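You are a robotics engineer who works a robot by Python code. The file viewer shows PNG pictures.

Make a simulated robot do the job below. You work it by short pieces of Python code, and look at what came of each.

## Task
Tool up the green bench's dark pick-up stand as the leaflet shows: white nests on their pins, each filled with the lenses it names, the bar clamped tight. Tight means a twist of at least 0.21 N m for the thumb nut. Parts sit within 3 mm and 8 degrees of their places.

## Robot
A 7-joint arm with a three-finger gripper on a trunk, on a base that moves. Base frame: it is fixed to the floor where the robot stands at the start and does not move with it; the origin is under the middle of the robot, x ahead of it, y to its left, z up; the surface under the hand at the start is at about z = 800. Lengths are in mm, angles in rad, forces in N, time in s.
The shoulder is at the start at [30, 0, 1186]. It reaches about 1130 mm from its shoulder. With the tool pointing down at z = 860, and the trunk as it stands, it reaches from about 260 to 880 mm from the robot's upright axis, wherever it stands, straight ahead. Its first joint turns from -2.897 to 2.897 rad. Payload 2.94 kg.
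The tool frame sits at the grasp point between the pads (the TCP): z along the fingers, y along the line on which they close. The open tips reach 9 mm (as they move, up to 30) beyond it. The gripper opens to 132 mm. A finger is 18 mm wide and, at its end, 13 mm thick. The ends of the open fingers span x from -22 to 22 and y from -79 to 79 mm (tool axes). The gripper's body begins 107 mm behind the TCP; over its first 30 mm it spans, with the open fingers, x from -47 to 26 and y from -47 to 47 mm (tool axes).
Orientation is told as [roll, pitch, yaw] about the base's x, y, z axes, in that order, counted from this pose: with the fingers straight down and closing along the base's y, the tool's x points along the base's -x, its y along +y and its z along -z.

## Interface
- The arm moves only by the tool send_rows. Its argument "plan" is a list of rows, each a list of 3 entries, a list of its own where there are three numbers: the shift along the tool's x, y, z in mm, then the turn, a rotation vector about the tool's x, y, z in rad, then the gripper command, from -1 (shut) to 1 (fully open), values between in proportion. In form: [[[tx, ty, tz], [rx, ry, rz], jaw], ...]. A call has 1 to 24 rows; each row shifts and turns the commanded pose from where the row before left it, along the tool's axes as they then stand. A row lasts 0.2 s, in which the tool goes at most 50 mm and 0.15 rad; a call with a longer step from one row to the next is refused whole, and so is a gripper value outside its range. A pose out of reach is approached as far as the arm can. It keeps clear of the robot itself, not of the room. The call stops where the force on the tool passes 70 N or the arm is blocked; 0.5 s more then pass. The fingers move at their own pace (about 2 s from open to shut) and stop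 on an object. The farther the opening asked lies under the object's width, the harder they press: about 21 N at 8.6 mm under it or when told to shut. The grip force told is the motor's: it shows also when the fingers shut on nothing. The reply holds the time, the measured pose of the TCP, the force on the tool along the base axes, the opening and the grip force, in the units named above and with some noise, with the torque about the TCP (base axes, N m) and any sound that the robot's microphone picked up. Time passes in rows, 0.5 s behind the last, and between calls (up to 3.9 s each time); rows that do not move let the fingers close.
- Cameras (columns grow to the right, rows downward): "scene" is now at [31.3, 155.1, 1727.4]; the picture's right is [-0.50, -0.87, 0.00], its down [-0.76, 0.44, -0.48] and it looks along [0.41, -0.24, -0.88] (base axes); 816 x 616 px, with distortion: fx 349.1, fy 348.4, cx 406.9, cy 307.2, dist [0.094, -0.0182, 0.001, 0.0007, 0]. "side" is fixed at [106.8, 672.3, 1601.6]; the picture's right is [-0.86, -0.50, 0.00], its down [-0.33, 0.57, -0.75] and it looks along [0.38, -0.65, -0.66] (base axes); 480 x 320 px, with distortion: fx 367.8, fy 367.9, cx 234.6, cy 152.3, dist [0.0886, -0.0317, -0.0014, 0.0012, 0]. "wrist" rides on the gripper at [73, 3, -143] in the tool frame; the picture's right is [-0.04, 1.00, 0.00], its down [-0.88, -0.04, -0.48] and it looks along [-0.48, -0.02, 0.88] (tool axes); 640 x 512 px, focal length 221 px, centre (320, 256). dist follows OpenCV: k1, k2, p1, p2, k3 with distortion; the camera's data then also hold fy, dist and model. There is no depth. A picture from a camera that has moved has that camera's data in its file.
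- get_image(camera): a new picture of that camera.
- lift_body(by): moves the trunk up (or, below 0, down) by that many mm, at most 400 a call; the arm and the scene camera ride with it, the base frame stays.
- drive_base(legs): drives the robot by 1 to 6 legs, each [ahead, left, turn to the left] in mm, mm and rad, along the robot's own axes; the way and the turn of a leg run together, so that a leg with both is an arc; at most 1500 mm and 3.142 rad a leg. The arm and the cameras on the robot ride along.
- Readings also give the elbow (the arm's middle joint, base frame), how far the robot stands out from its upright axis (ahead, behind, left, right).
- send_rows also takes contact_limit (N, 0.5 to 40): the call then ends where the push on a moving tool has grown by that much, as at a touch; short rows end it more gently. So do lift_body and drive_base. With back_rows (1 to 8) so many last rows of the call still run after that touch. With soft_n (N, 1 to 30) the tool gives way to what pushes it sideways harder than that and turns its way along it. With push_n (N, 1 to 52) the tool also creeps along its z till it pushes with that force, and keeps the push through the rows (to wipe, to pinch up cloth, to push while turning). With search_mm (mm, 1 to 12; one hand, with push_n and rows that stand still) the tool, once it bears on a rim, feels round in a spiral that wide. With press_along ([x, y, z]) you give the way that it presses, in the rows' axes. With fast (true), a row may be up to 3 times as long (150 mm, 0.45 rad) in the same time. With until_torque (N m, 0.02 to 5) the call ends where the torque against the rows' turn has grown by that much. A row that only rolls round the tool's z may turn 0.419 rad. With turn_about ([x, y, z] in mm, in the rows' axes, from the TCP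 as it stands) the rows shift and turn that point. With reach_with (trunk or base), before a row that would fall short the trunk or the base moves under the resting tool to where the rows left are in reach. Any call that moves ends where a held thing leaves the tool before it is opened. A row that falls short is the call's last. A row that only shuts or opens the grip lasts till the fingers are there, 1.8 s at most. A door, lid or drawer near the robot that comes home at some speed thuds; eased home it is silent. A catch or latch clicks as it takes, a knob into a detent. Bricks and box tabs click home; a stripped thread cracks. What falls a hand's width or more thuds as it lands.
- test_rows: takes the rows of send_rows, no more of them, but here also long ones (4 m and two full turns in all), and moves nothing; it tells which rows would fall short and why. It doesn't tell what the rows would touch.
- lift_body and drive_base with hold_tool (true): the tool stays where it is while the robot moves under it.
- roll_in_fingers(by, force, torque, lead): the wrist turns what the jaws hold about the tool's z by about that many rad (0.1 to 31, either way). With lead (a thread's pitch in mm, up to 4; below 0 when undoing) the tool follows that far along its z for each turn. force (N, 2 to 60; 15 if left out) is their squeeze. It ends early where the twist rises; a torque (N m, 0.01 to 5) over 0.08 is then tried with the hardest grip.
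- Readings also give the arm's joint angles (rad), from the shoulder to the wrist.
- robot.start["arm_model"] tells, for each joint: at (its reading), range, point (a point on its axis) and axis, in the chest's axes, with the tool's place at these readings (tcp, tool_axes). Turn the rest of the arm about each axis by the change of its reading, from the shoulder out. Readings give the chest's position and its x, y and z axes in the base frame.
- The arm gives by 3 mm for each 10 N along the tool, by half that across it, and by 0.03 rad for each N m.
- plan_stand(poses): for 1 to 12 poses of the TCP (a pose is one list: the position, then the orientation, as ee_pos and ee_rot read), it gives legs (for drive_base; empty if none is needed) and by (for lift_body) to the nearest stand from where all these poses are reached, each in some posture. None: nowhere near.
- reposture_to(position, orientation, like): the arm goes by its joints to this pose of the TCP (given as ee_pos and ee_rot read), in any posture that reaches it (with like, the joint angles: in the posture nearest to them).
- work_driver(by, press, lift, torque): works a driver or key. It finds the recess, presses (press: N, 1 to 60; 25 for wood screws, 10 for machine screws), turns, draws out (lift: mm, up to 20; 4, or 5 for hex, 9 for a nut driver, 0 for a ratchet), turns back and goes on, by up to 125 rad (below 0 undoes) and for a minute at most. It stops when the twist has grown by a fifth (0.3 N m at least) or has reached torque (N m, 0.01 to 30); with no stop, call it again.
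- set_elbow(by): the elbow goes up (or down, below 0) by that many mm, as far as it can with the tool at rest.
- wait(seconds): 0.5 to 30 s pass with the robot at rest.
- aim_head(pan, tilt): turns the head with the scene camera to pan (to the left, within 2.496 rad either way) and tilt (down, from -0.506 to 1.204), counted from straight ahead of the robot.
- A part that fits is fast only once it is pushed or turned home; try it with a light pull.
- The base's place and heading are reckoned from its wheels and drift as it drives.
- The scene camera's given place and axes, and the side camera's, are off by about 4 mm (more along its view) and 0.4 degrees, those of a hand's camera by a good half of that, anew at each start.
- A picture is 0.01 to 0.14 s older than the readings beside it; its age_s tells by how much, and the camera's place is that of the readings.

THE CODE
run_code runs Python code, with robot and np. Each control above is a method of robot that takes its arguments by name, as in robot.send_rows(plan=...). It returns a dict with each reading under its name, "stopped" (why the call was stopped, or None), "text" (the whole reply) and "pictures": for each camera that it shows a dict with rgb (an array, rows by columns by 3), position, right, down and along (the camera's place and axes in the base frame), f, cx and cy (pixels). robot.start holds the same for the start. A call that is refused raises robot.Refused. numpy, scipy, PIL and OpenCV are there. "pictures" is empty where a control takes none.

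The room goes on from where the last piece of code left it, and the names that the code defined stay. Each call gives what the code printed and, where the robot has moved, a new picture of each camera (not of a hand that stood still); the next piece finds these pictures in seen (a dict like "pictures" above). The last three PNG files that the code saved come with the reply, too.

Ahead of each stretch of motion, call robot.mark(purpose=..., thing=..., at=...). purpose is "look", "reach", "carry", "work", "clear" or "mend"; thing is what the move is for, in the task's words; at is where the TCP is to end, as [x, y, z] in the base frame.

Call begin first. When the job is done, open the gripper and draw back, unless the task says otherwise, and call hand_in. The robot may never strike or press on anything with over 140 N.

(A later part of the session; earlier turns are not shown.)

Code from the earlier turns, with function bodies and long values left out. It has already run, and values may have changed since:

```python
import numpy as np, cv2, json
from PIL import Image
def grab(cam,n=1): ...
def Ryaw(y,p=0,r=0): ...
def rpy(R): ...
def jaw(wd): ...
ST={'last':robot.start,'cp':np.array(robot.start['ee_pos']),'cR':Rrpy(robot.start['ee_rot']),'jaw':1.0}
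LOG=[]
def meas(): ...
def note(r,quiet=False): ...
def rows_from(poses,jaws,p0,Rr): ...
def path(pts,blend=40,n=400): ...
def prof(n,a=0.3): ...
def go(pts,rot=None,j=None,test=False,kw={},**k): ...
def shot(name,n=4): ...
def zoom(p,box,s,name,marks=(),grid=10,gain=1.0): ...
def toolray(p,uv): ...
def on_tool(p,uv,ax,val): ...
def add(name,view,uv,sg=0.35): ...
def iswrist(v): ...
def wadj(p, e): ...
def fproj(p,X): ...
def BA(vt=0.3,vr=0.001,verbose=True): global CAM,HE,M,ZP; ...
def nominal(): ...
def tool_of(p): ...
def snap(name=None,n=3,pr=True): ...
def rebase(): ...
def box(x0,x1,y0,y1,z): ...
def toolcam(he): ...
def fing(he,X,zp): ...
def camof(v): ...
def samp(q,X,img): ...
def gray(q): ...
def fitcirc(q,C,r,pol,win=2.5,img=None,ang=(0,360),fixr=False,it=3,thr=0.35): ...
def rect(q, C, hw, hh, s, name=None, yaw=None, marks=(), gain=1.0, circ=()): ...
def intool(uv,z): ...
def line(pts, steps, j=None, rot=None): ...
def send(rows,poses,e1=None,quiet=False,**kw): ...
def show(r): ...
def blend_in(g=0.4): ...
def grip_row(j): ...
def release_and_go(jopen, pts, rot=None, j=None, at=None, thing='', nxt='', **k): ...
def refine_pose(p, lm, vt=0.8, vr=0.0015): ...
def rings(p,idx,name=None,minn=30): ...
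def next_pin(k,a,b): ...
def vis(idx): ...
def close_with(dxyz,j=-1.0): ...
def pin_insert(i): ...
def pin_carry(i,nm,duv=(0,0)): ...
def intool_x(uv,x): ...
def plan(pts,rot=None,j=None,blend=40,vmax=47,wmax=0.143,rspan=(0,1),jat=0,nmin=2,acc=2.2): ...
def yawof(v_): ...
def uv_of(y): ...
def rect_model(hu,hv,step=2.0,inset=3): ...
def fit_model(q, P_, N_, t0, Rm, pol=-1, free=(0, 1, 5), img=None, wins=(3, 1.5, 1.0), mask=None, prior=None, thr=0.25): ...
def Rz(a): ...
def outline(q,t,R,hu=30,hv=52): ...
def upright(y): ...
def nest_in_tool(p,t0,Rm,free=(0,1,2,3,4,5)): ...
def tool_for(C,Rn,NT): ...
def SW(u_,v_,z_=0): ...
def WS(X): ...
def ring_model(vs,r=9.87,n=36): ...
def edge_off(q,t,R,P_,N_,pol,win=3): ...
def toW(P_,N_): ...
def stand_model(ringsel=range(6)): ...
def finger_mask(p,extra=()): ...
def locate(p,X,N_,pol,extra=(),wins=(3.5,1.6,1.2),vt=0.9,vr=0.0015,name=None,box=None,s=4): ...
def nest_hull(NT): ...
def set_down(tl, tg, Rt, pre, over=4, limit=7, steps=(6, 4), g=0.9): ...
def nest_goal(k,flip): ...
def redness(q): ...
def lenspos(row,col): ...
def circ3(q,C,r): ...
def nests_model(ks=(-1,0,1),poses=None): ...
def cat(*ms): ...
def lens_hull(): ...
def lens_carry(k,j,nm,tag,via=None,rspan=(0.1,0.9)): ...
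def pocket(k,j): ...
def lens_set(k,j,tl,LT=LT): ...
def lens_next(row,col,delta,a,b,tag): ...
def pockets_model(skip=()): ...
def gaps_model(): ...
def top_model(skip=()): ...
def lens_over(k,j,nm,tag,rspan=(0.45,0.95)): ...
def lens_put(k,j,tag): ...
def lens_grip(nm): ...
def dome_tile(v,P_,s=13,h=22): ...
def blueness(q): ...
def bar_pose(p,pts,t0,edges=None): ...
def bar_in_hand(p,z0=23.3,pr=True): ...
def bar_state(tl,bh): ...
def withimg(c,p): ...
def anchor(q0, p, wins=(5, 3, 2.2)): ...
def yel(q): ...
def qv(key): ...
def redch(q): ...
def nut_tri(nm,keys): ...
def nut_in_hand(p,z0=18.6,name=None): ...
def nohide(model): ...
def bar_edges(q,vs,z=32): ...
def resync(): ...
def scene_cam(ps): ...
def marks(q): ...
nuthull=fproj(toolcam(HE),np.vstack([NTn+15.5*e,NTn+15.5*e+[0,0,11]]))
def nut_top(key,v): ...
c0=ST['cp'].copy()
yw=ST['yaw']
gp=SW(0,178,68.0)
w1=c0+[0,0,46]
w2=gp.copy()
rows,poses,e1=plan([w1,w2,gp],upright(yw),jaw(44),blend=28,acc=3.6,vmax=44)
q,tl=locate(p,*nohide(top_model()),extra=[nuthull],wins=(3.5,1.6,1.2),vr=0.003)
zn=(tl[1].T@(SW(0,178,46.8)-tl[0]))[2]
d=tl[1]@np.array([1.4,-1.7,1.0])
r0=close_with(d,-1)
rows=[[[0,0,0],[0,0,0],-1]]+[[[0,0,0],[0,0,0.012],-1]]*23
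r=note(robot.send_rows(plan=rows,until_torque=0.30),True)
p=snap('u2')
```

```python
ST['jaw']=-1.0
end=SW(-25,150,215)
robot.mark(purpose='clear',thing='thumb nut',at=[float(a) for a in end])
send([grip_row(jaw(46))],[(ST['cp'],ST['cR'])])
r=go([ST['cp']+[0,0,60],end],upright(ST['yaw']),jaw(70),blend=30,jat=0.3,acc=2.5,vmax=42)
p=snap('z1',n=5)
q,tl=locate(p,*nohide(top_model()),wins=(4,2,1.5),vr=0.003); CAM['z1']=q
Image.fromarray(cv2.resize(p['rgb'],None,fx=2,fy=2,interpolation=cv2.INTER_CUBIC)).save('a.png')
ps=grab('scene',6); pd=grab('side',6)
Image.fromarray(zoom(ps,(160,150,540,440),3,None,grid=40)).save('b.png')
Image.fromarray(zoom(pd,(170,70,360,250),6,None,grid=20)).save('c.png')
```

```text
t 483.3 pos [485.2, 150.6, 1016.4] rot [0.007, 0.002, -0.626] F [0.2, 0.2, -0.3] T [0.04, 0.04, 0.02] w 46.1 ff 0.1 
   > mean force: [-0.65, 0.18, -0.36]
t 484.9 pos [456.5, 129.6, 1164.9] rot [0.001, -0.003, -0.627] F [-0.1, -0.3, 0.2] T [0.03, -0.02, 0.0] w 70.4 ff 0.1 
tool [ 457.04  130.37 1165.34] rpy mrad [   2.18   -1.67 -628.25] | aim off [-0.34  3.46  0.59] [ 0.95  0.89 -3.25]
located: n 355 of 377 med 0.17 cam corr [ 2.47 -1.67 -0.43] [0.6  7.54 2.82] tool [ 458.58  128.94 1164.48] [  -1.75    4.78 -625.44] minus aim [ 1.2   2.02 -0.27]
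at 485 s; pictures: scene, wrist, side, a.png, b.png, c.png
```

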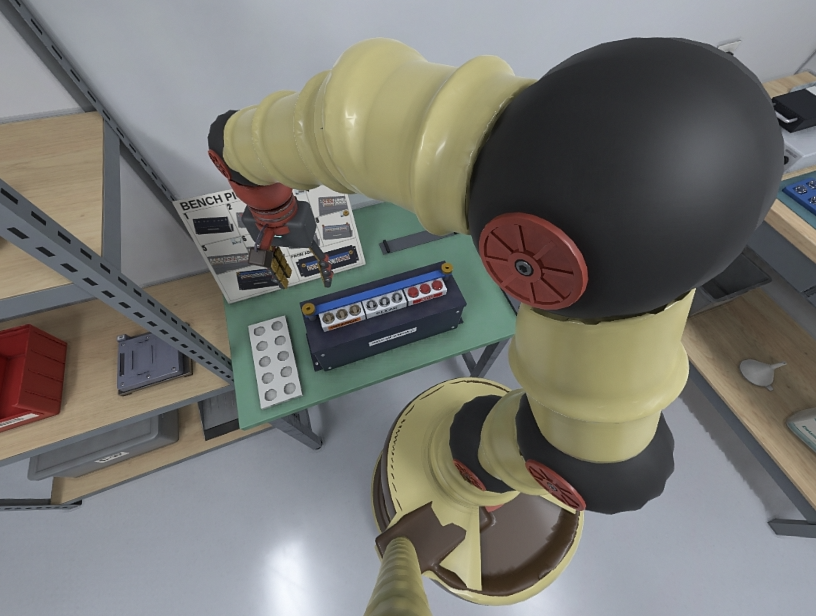

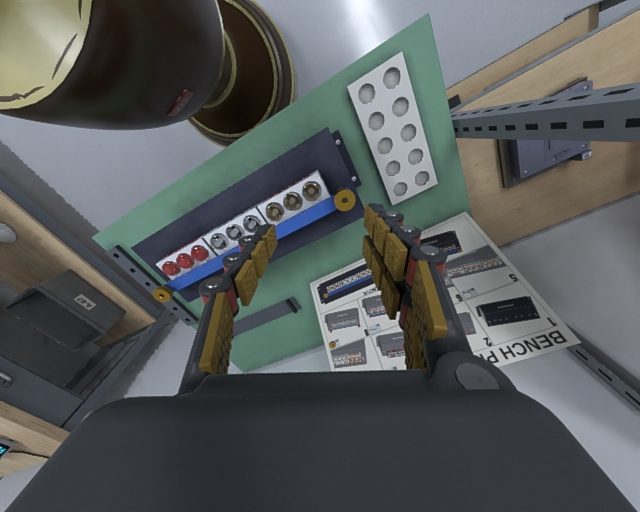

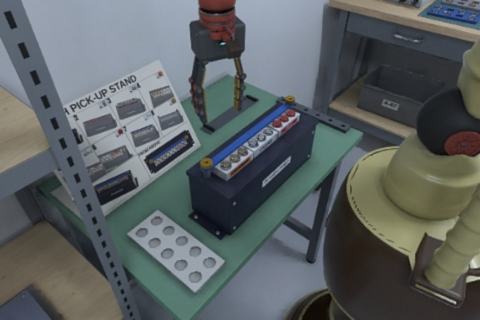

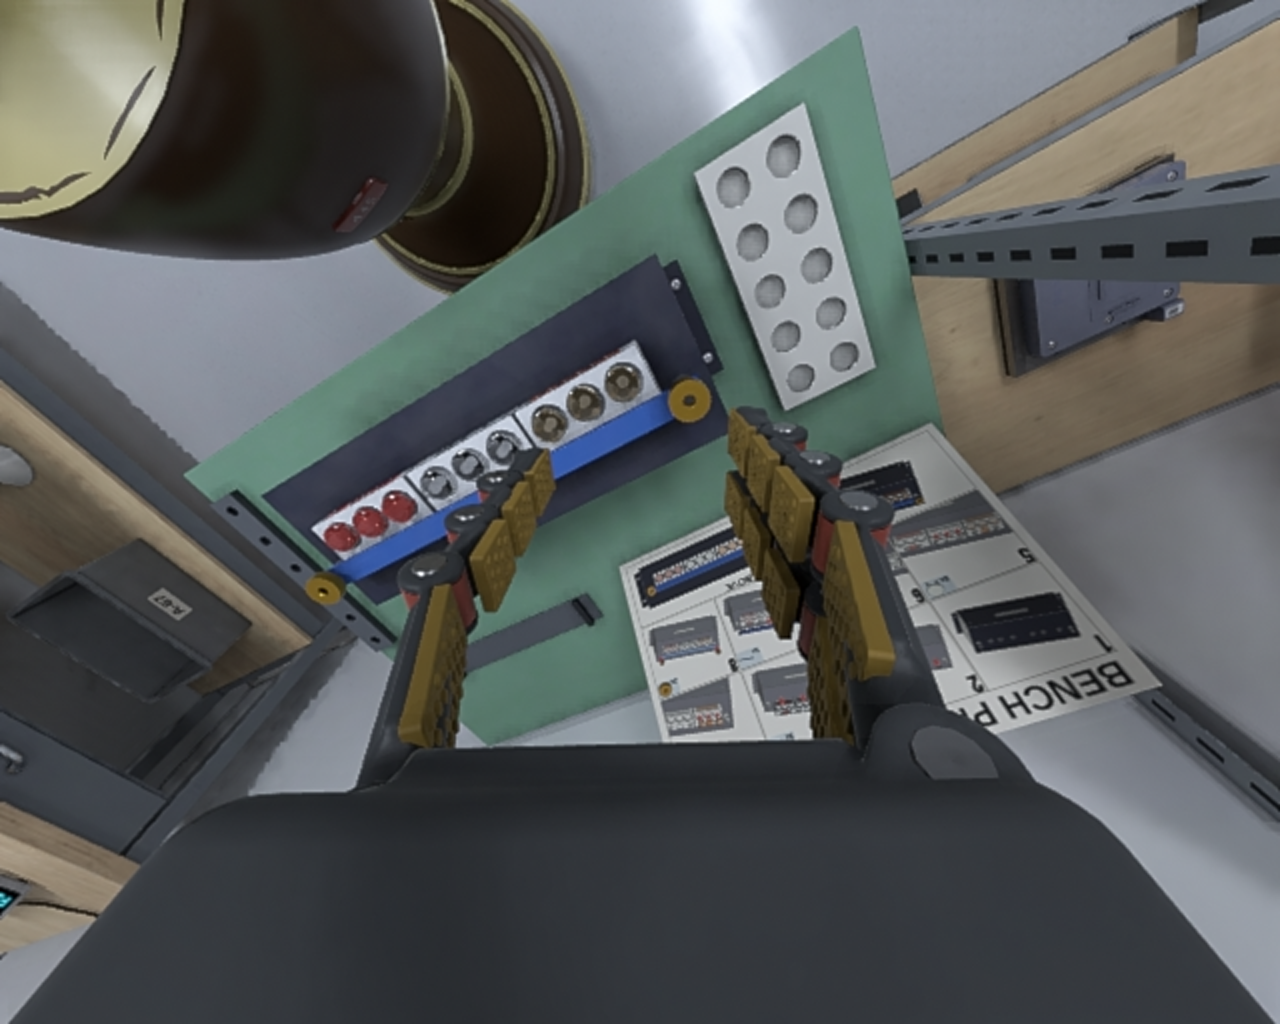

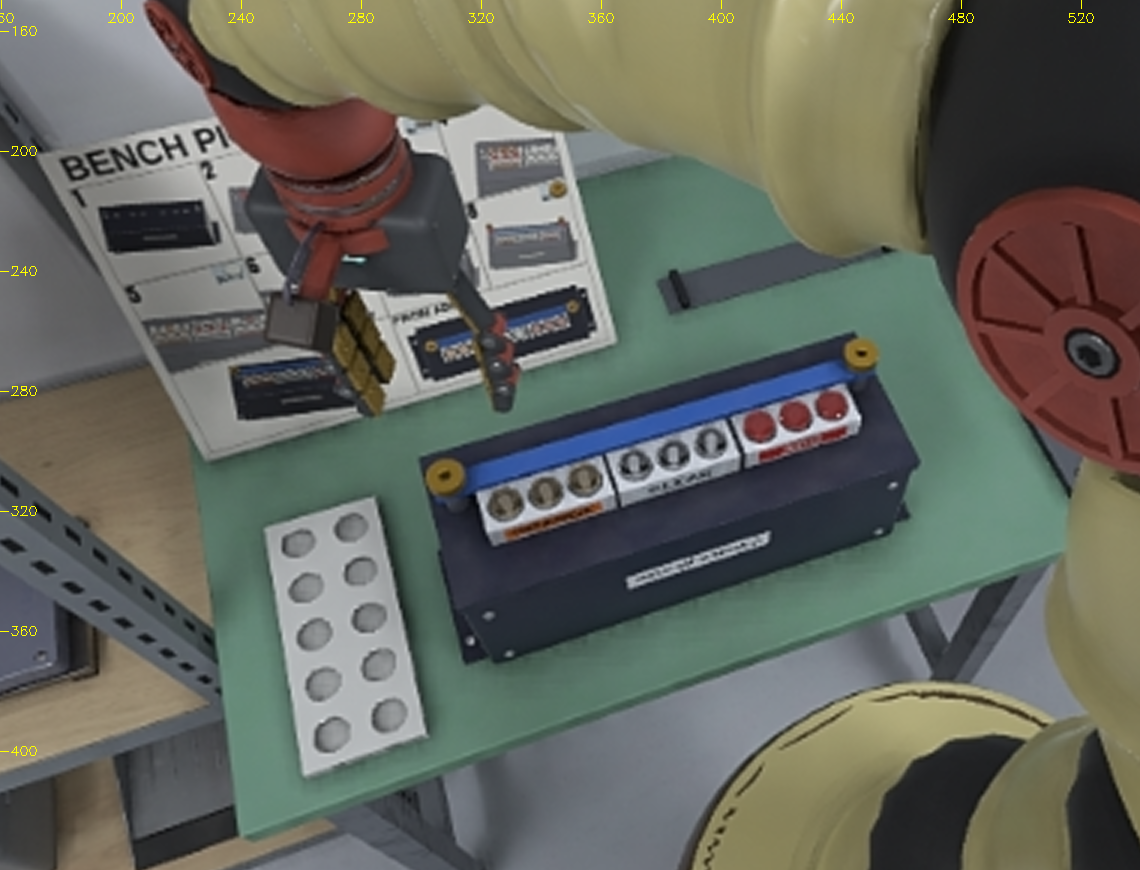

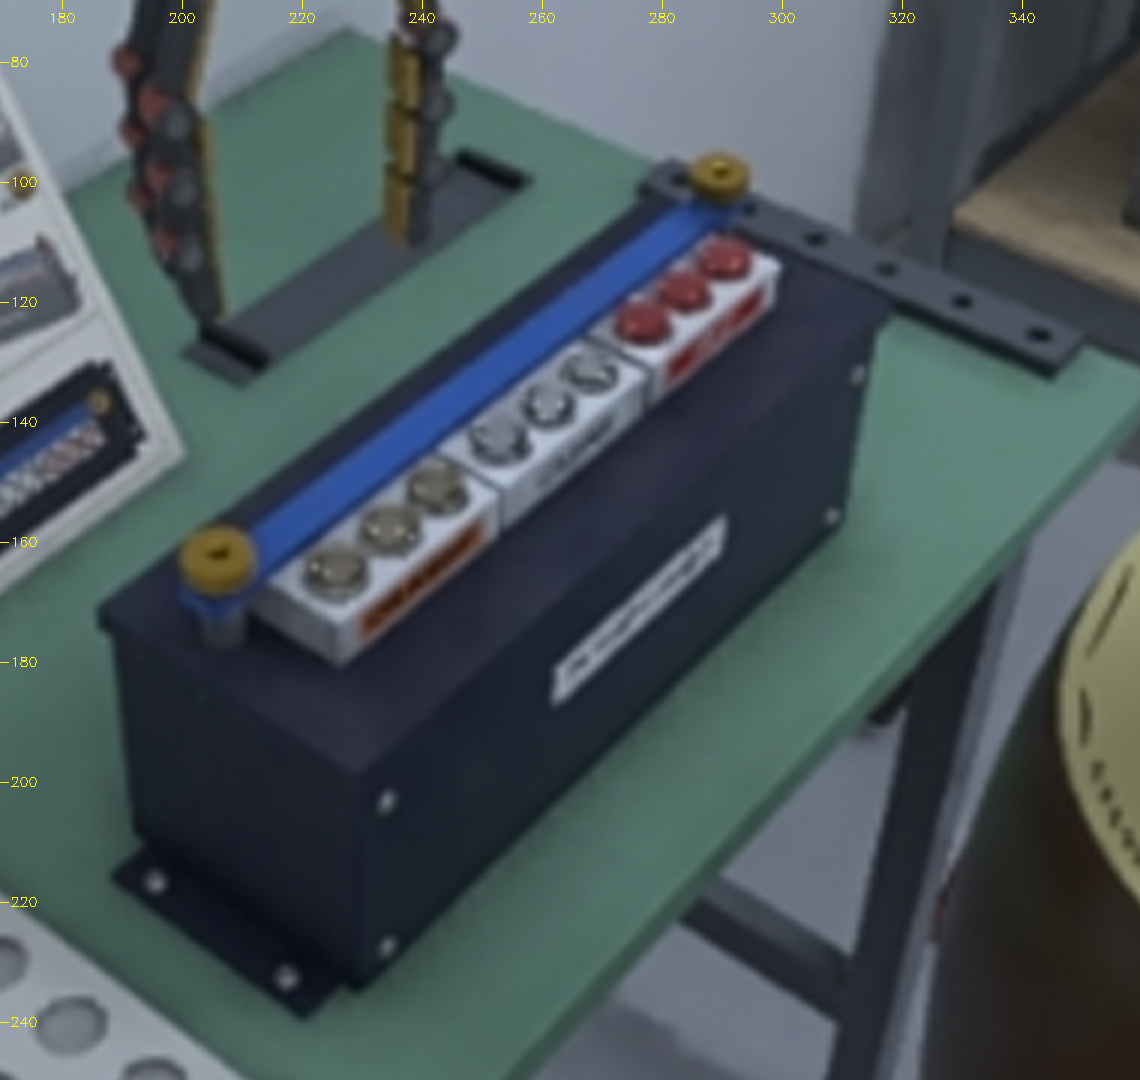

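```python
ims=[]
for key in ('u1','t8','z1'):
    q=CAM[key]
    circ=[(SW(-29,k*108+j*32.4,24),14) for k in (-1,0,1) for j in (-1,0,1)]
    ms=[np.array([SW(-18.2+a,k*108+b,24) for a,b in ((8,52),(-30,52),(-30,-52),(8,-52))]) for k in (-1,0,1)]
    ims.append(rect(q,SW(-15,0,24),210,50,3,None,marks=ms,circ=circ,gain=1.2))
Image.fromarray(np.vstack(ims)).save('a.png')
print([ (l['time'],l.get('sound')) for l in LOG if any('sound' in k for k in l)])
```

```text
[]
at 485 s; pictures: a.png
```

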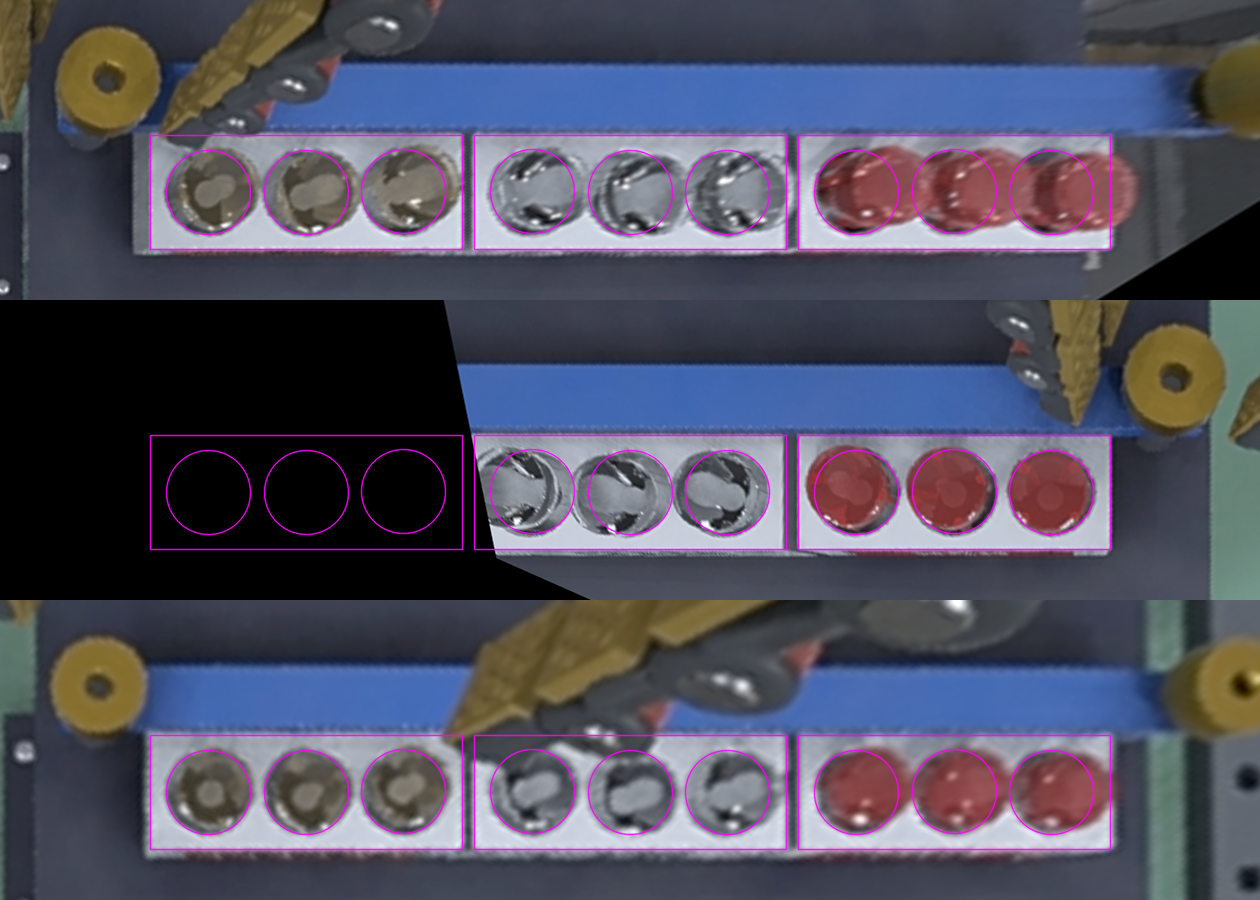

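Request:
hand_in()

```text
Handed in.
```

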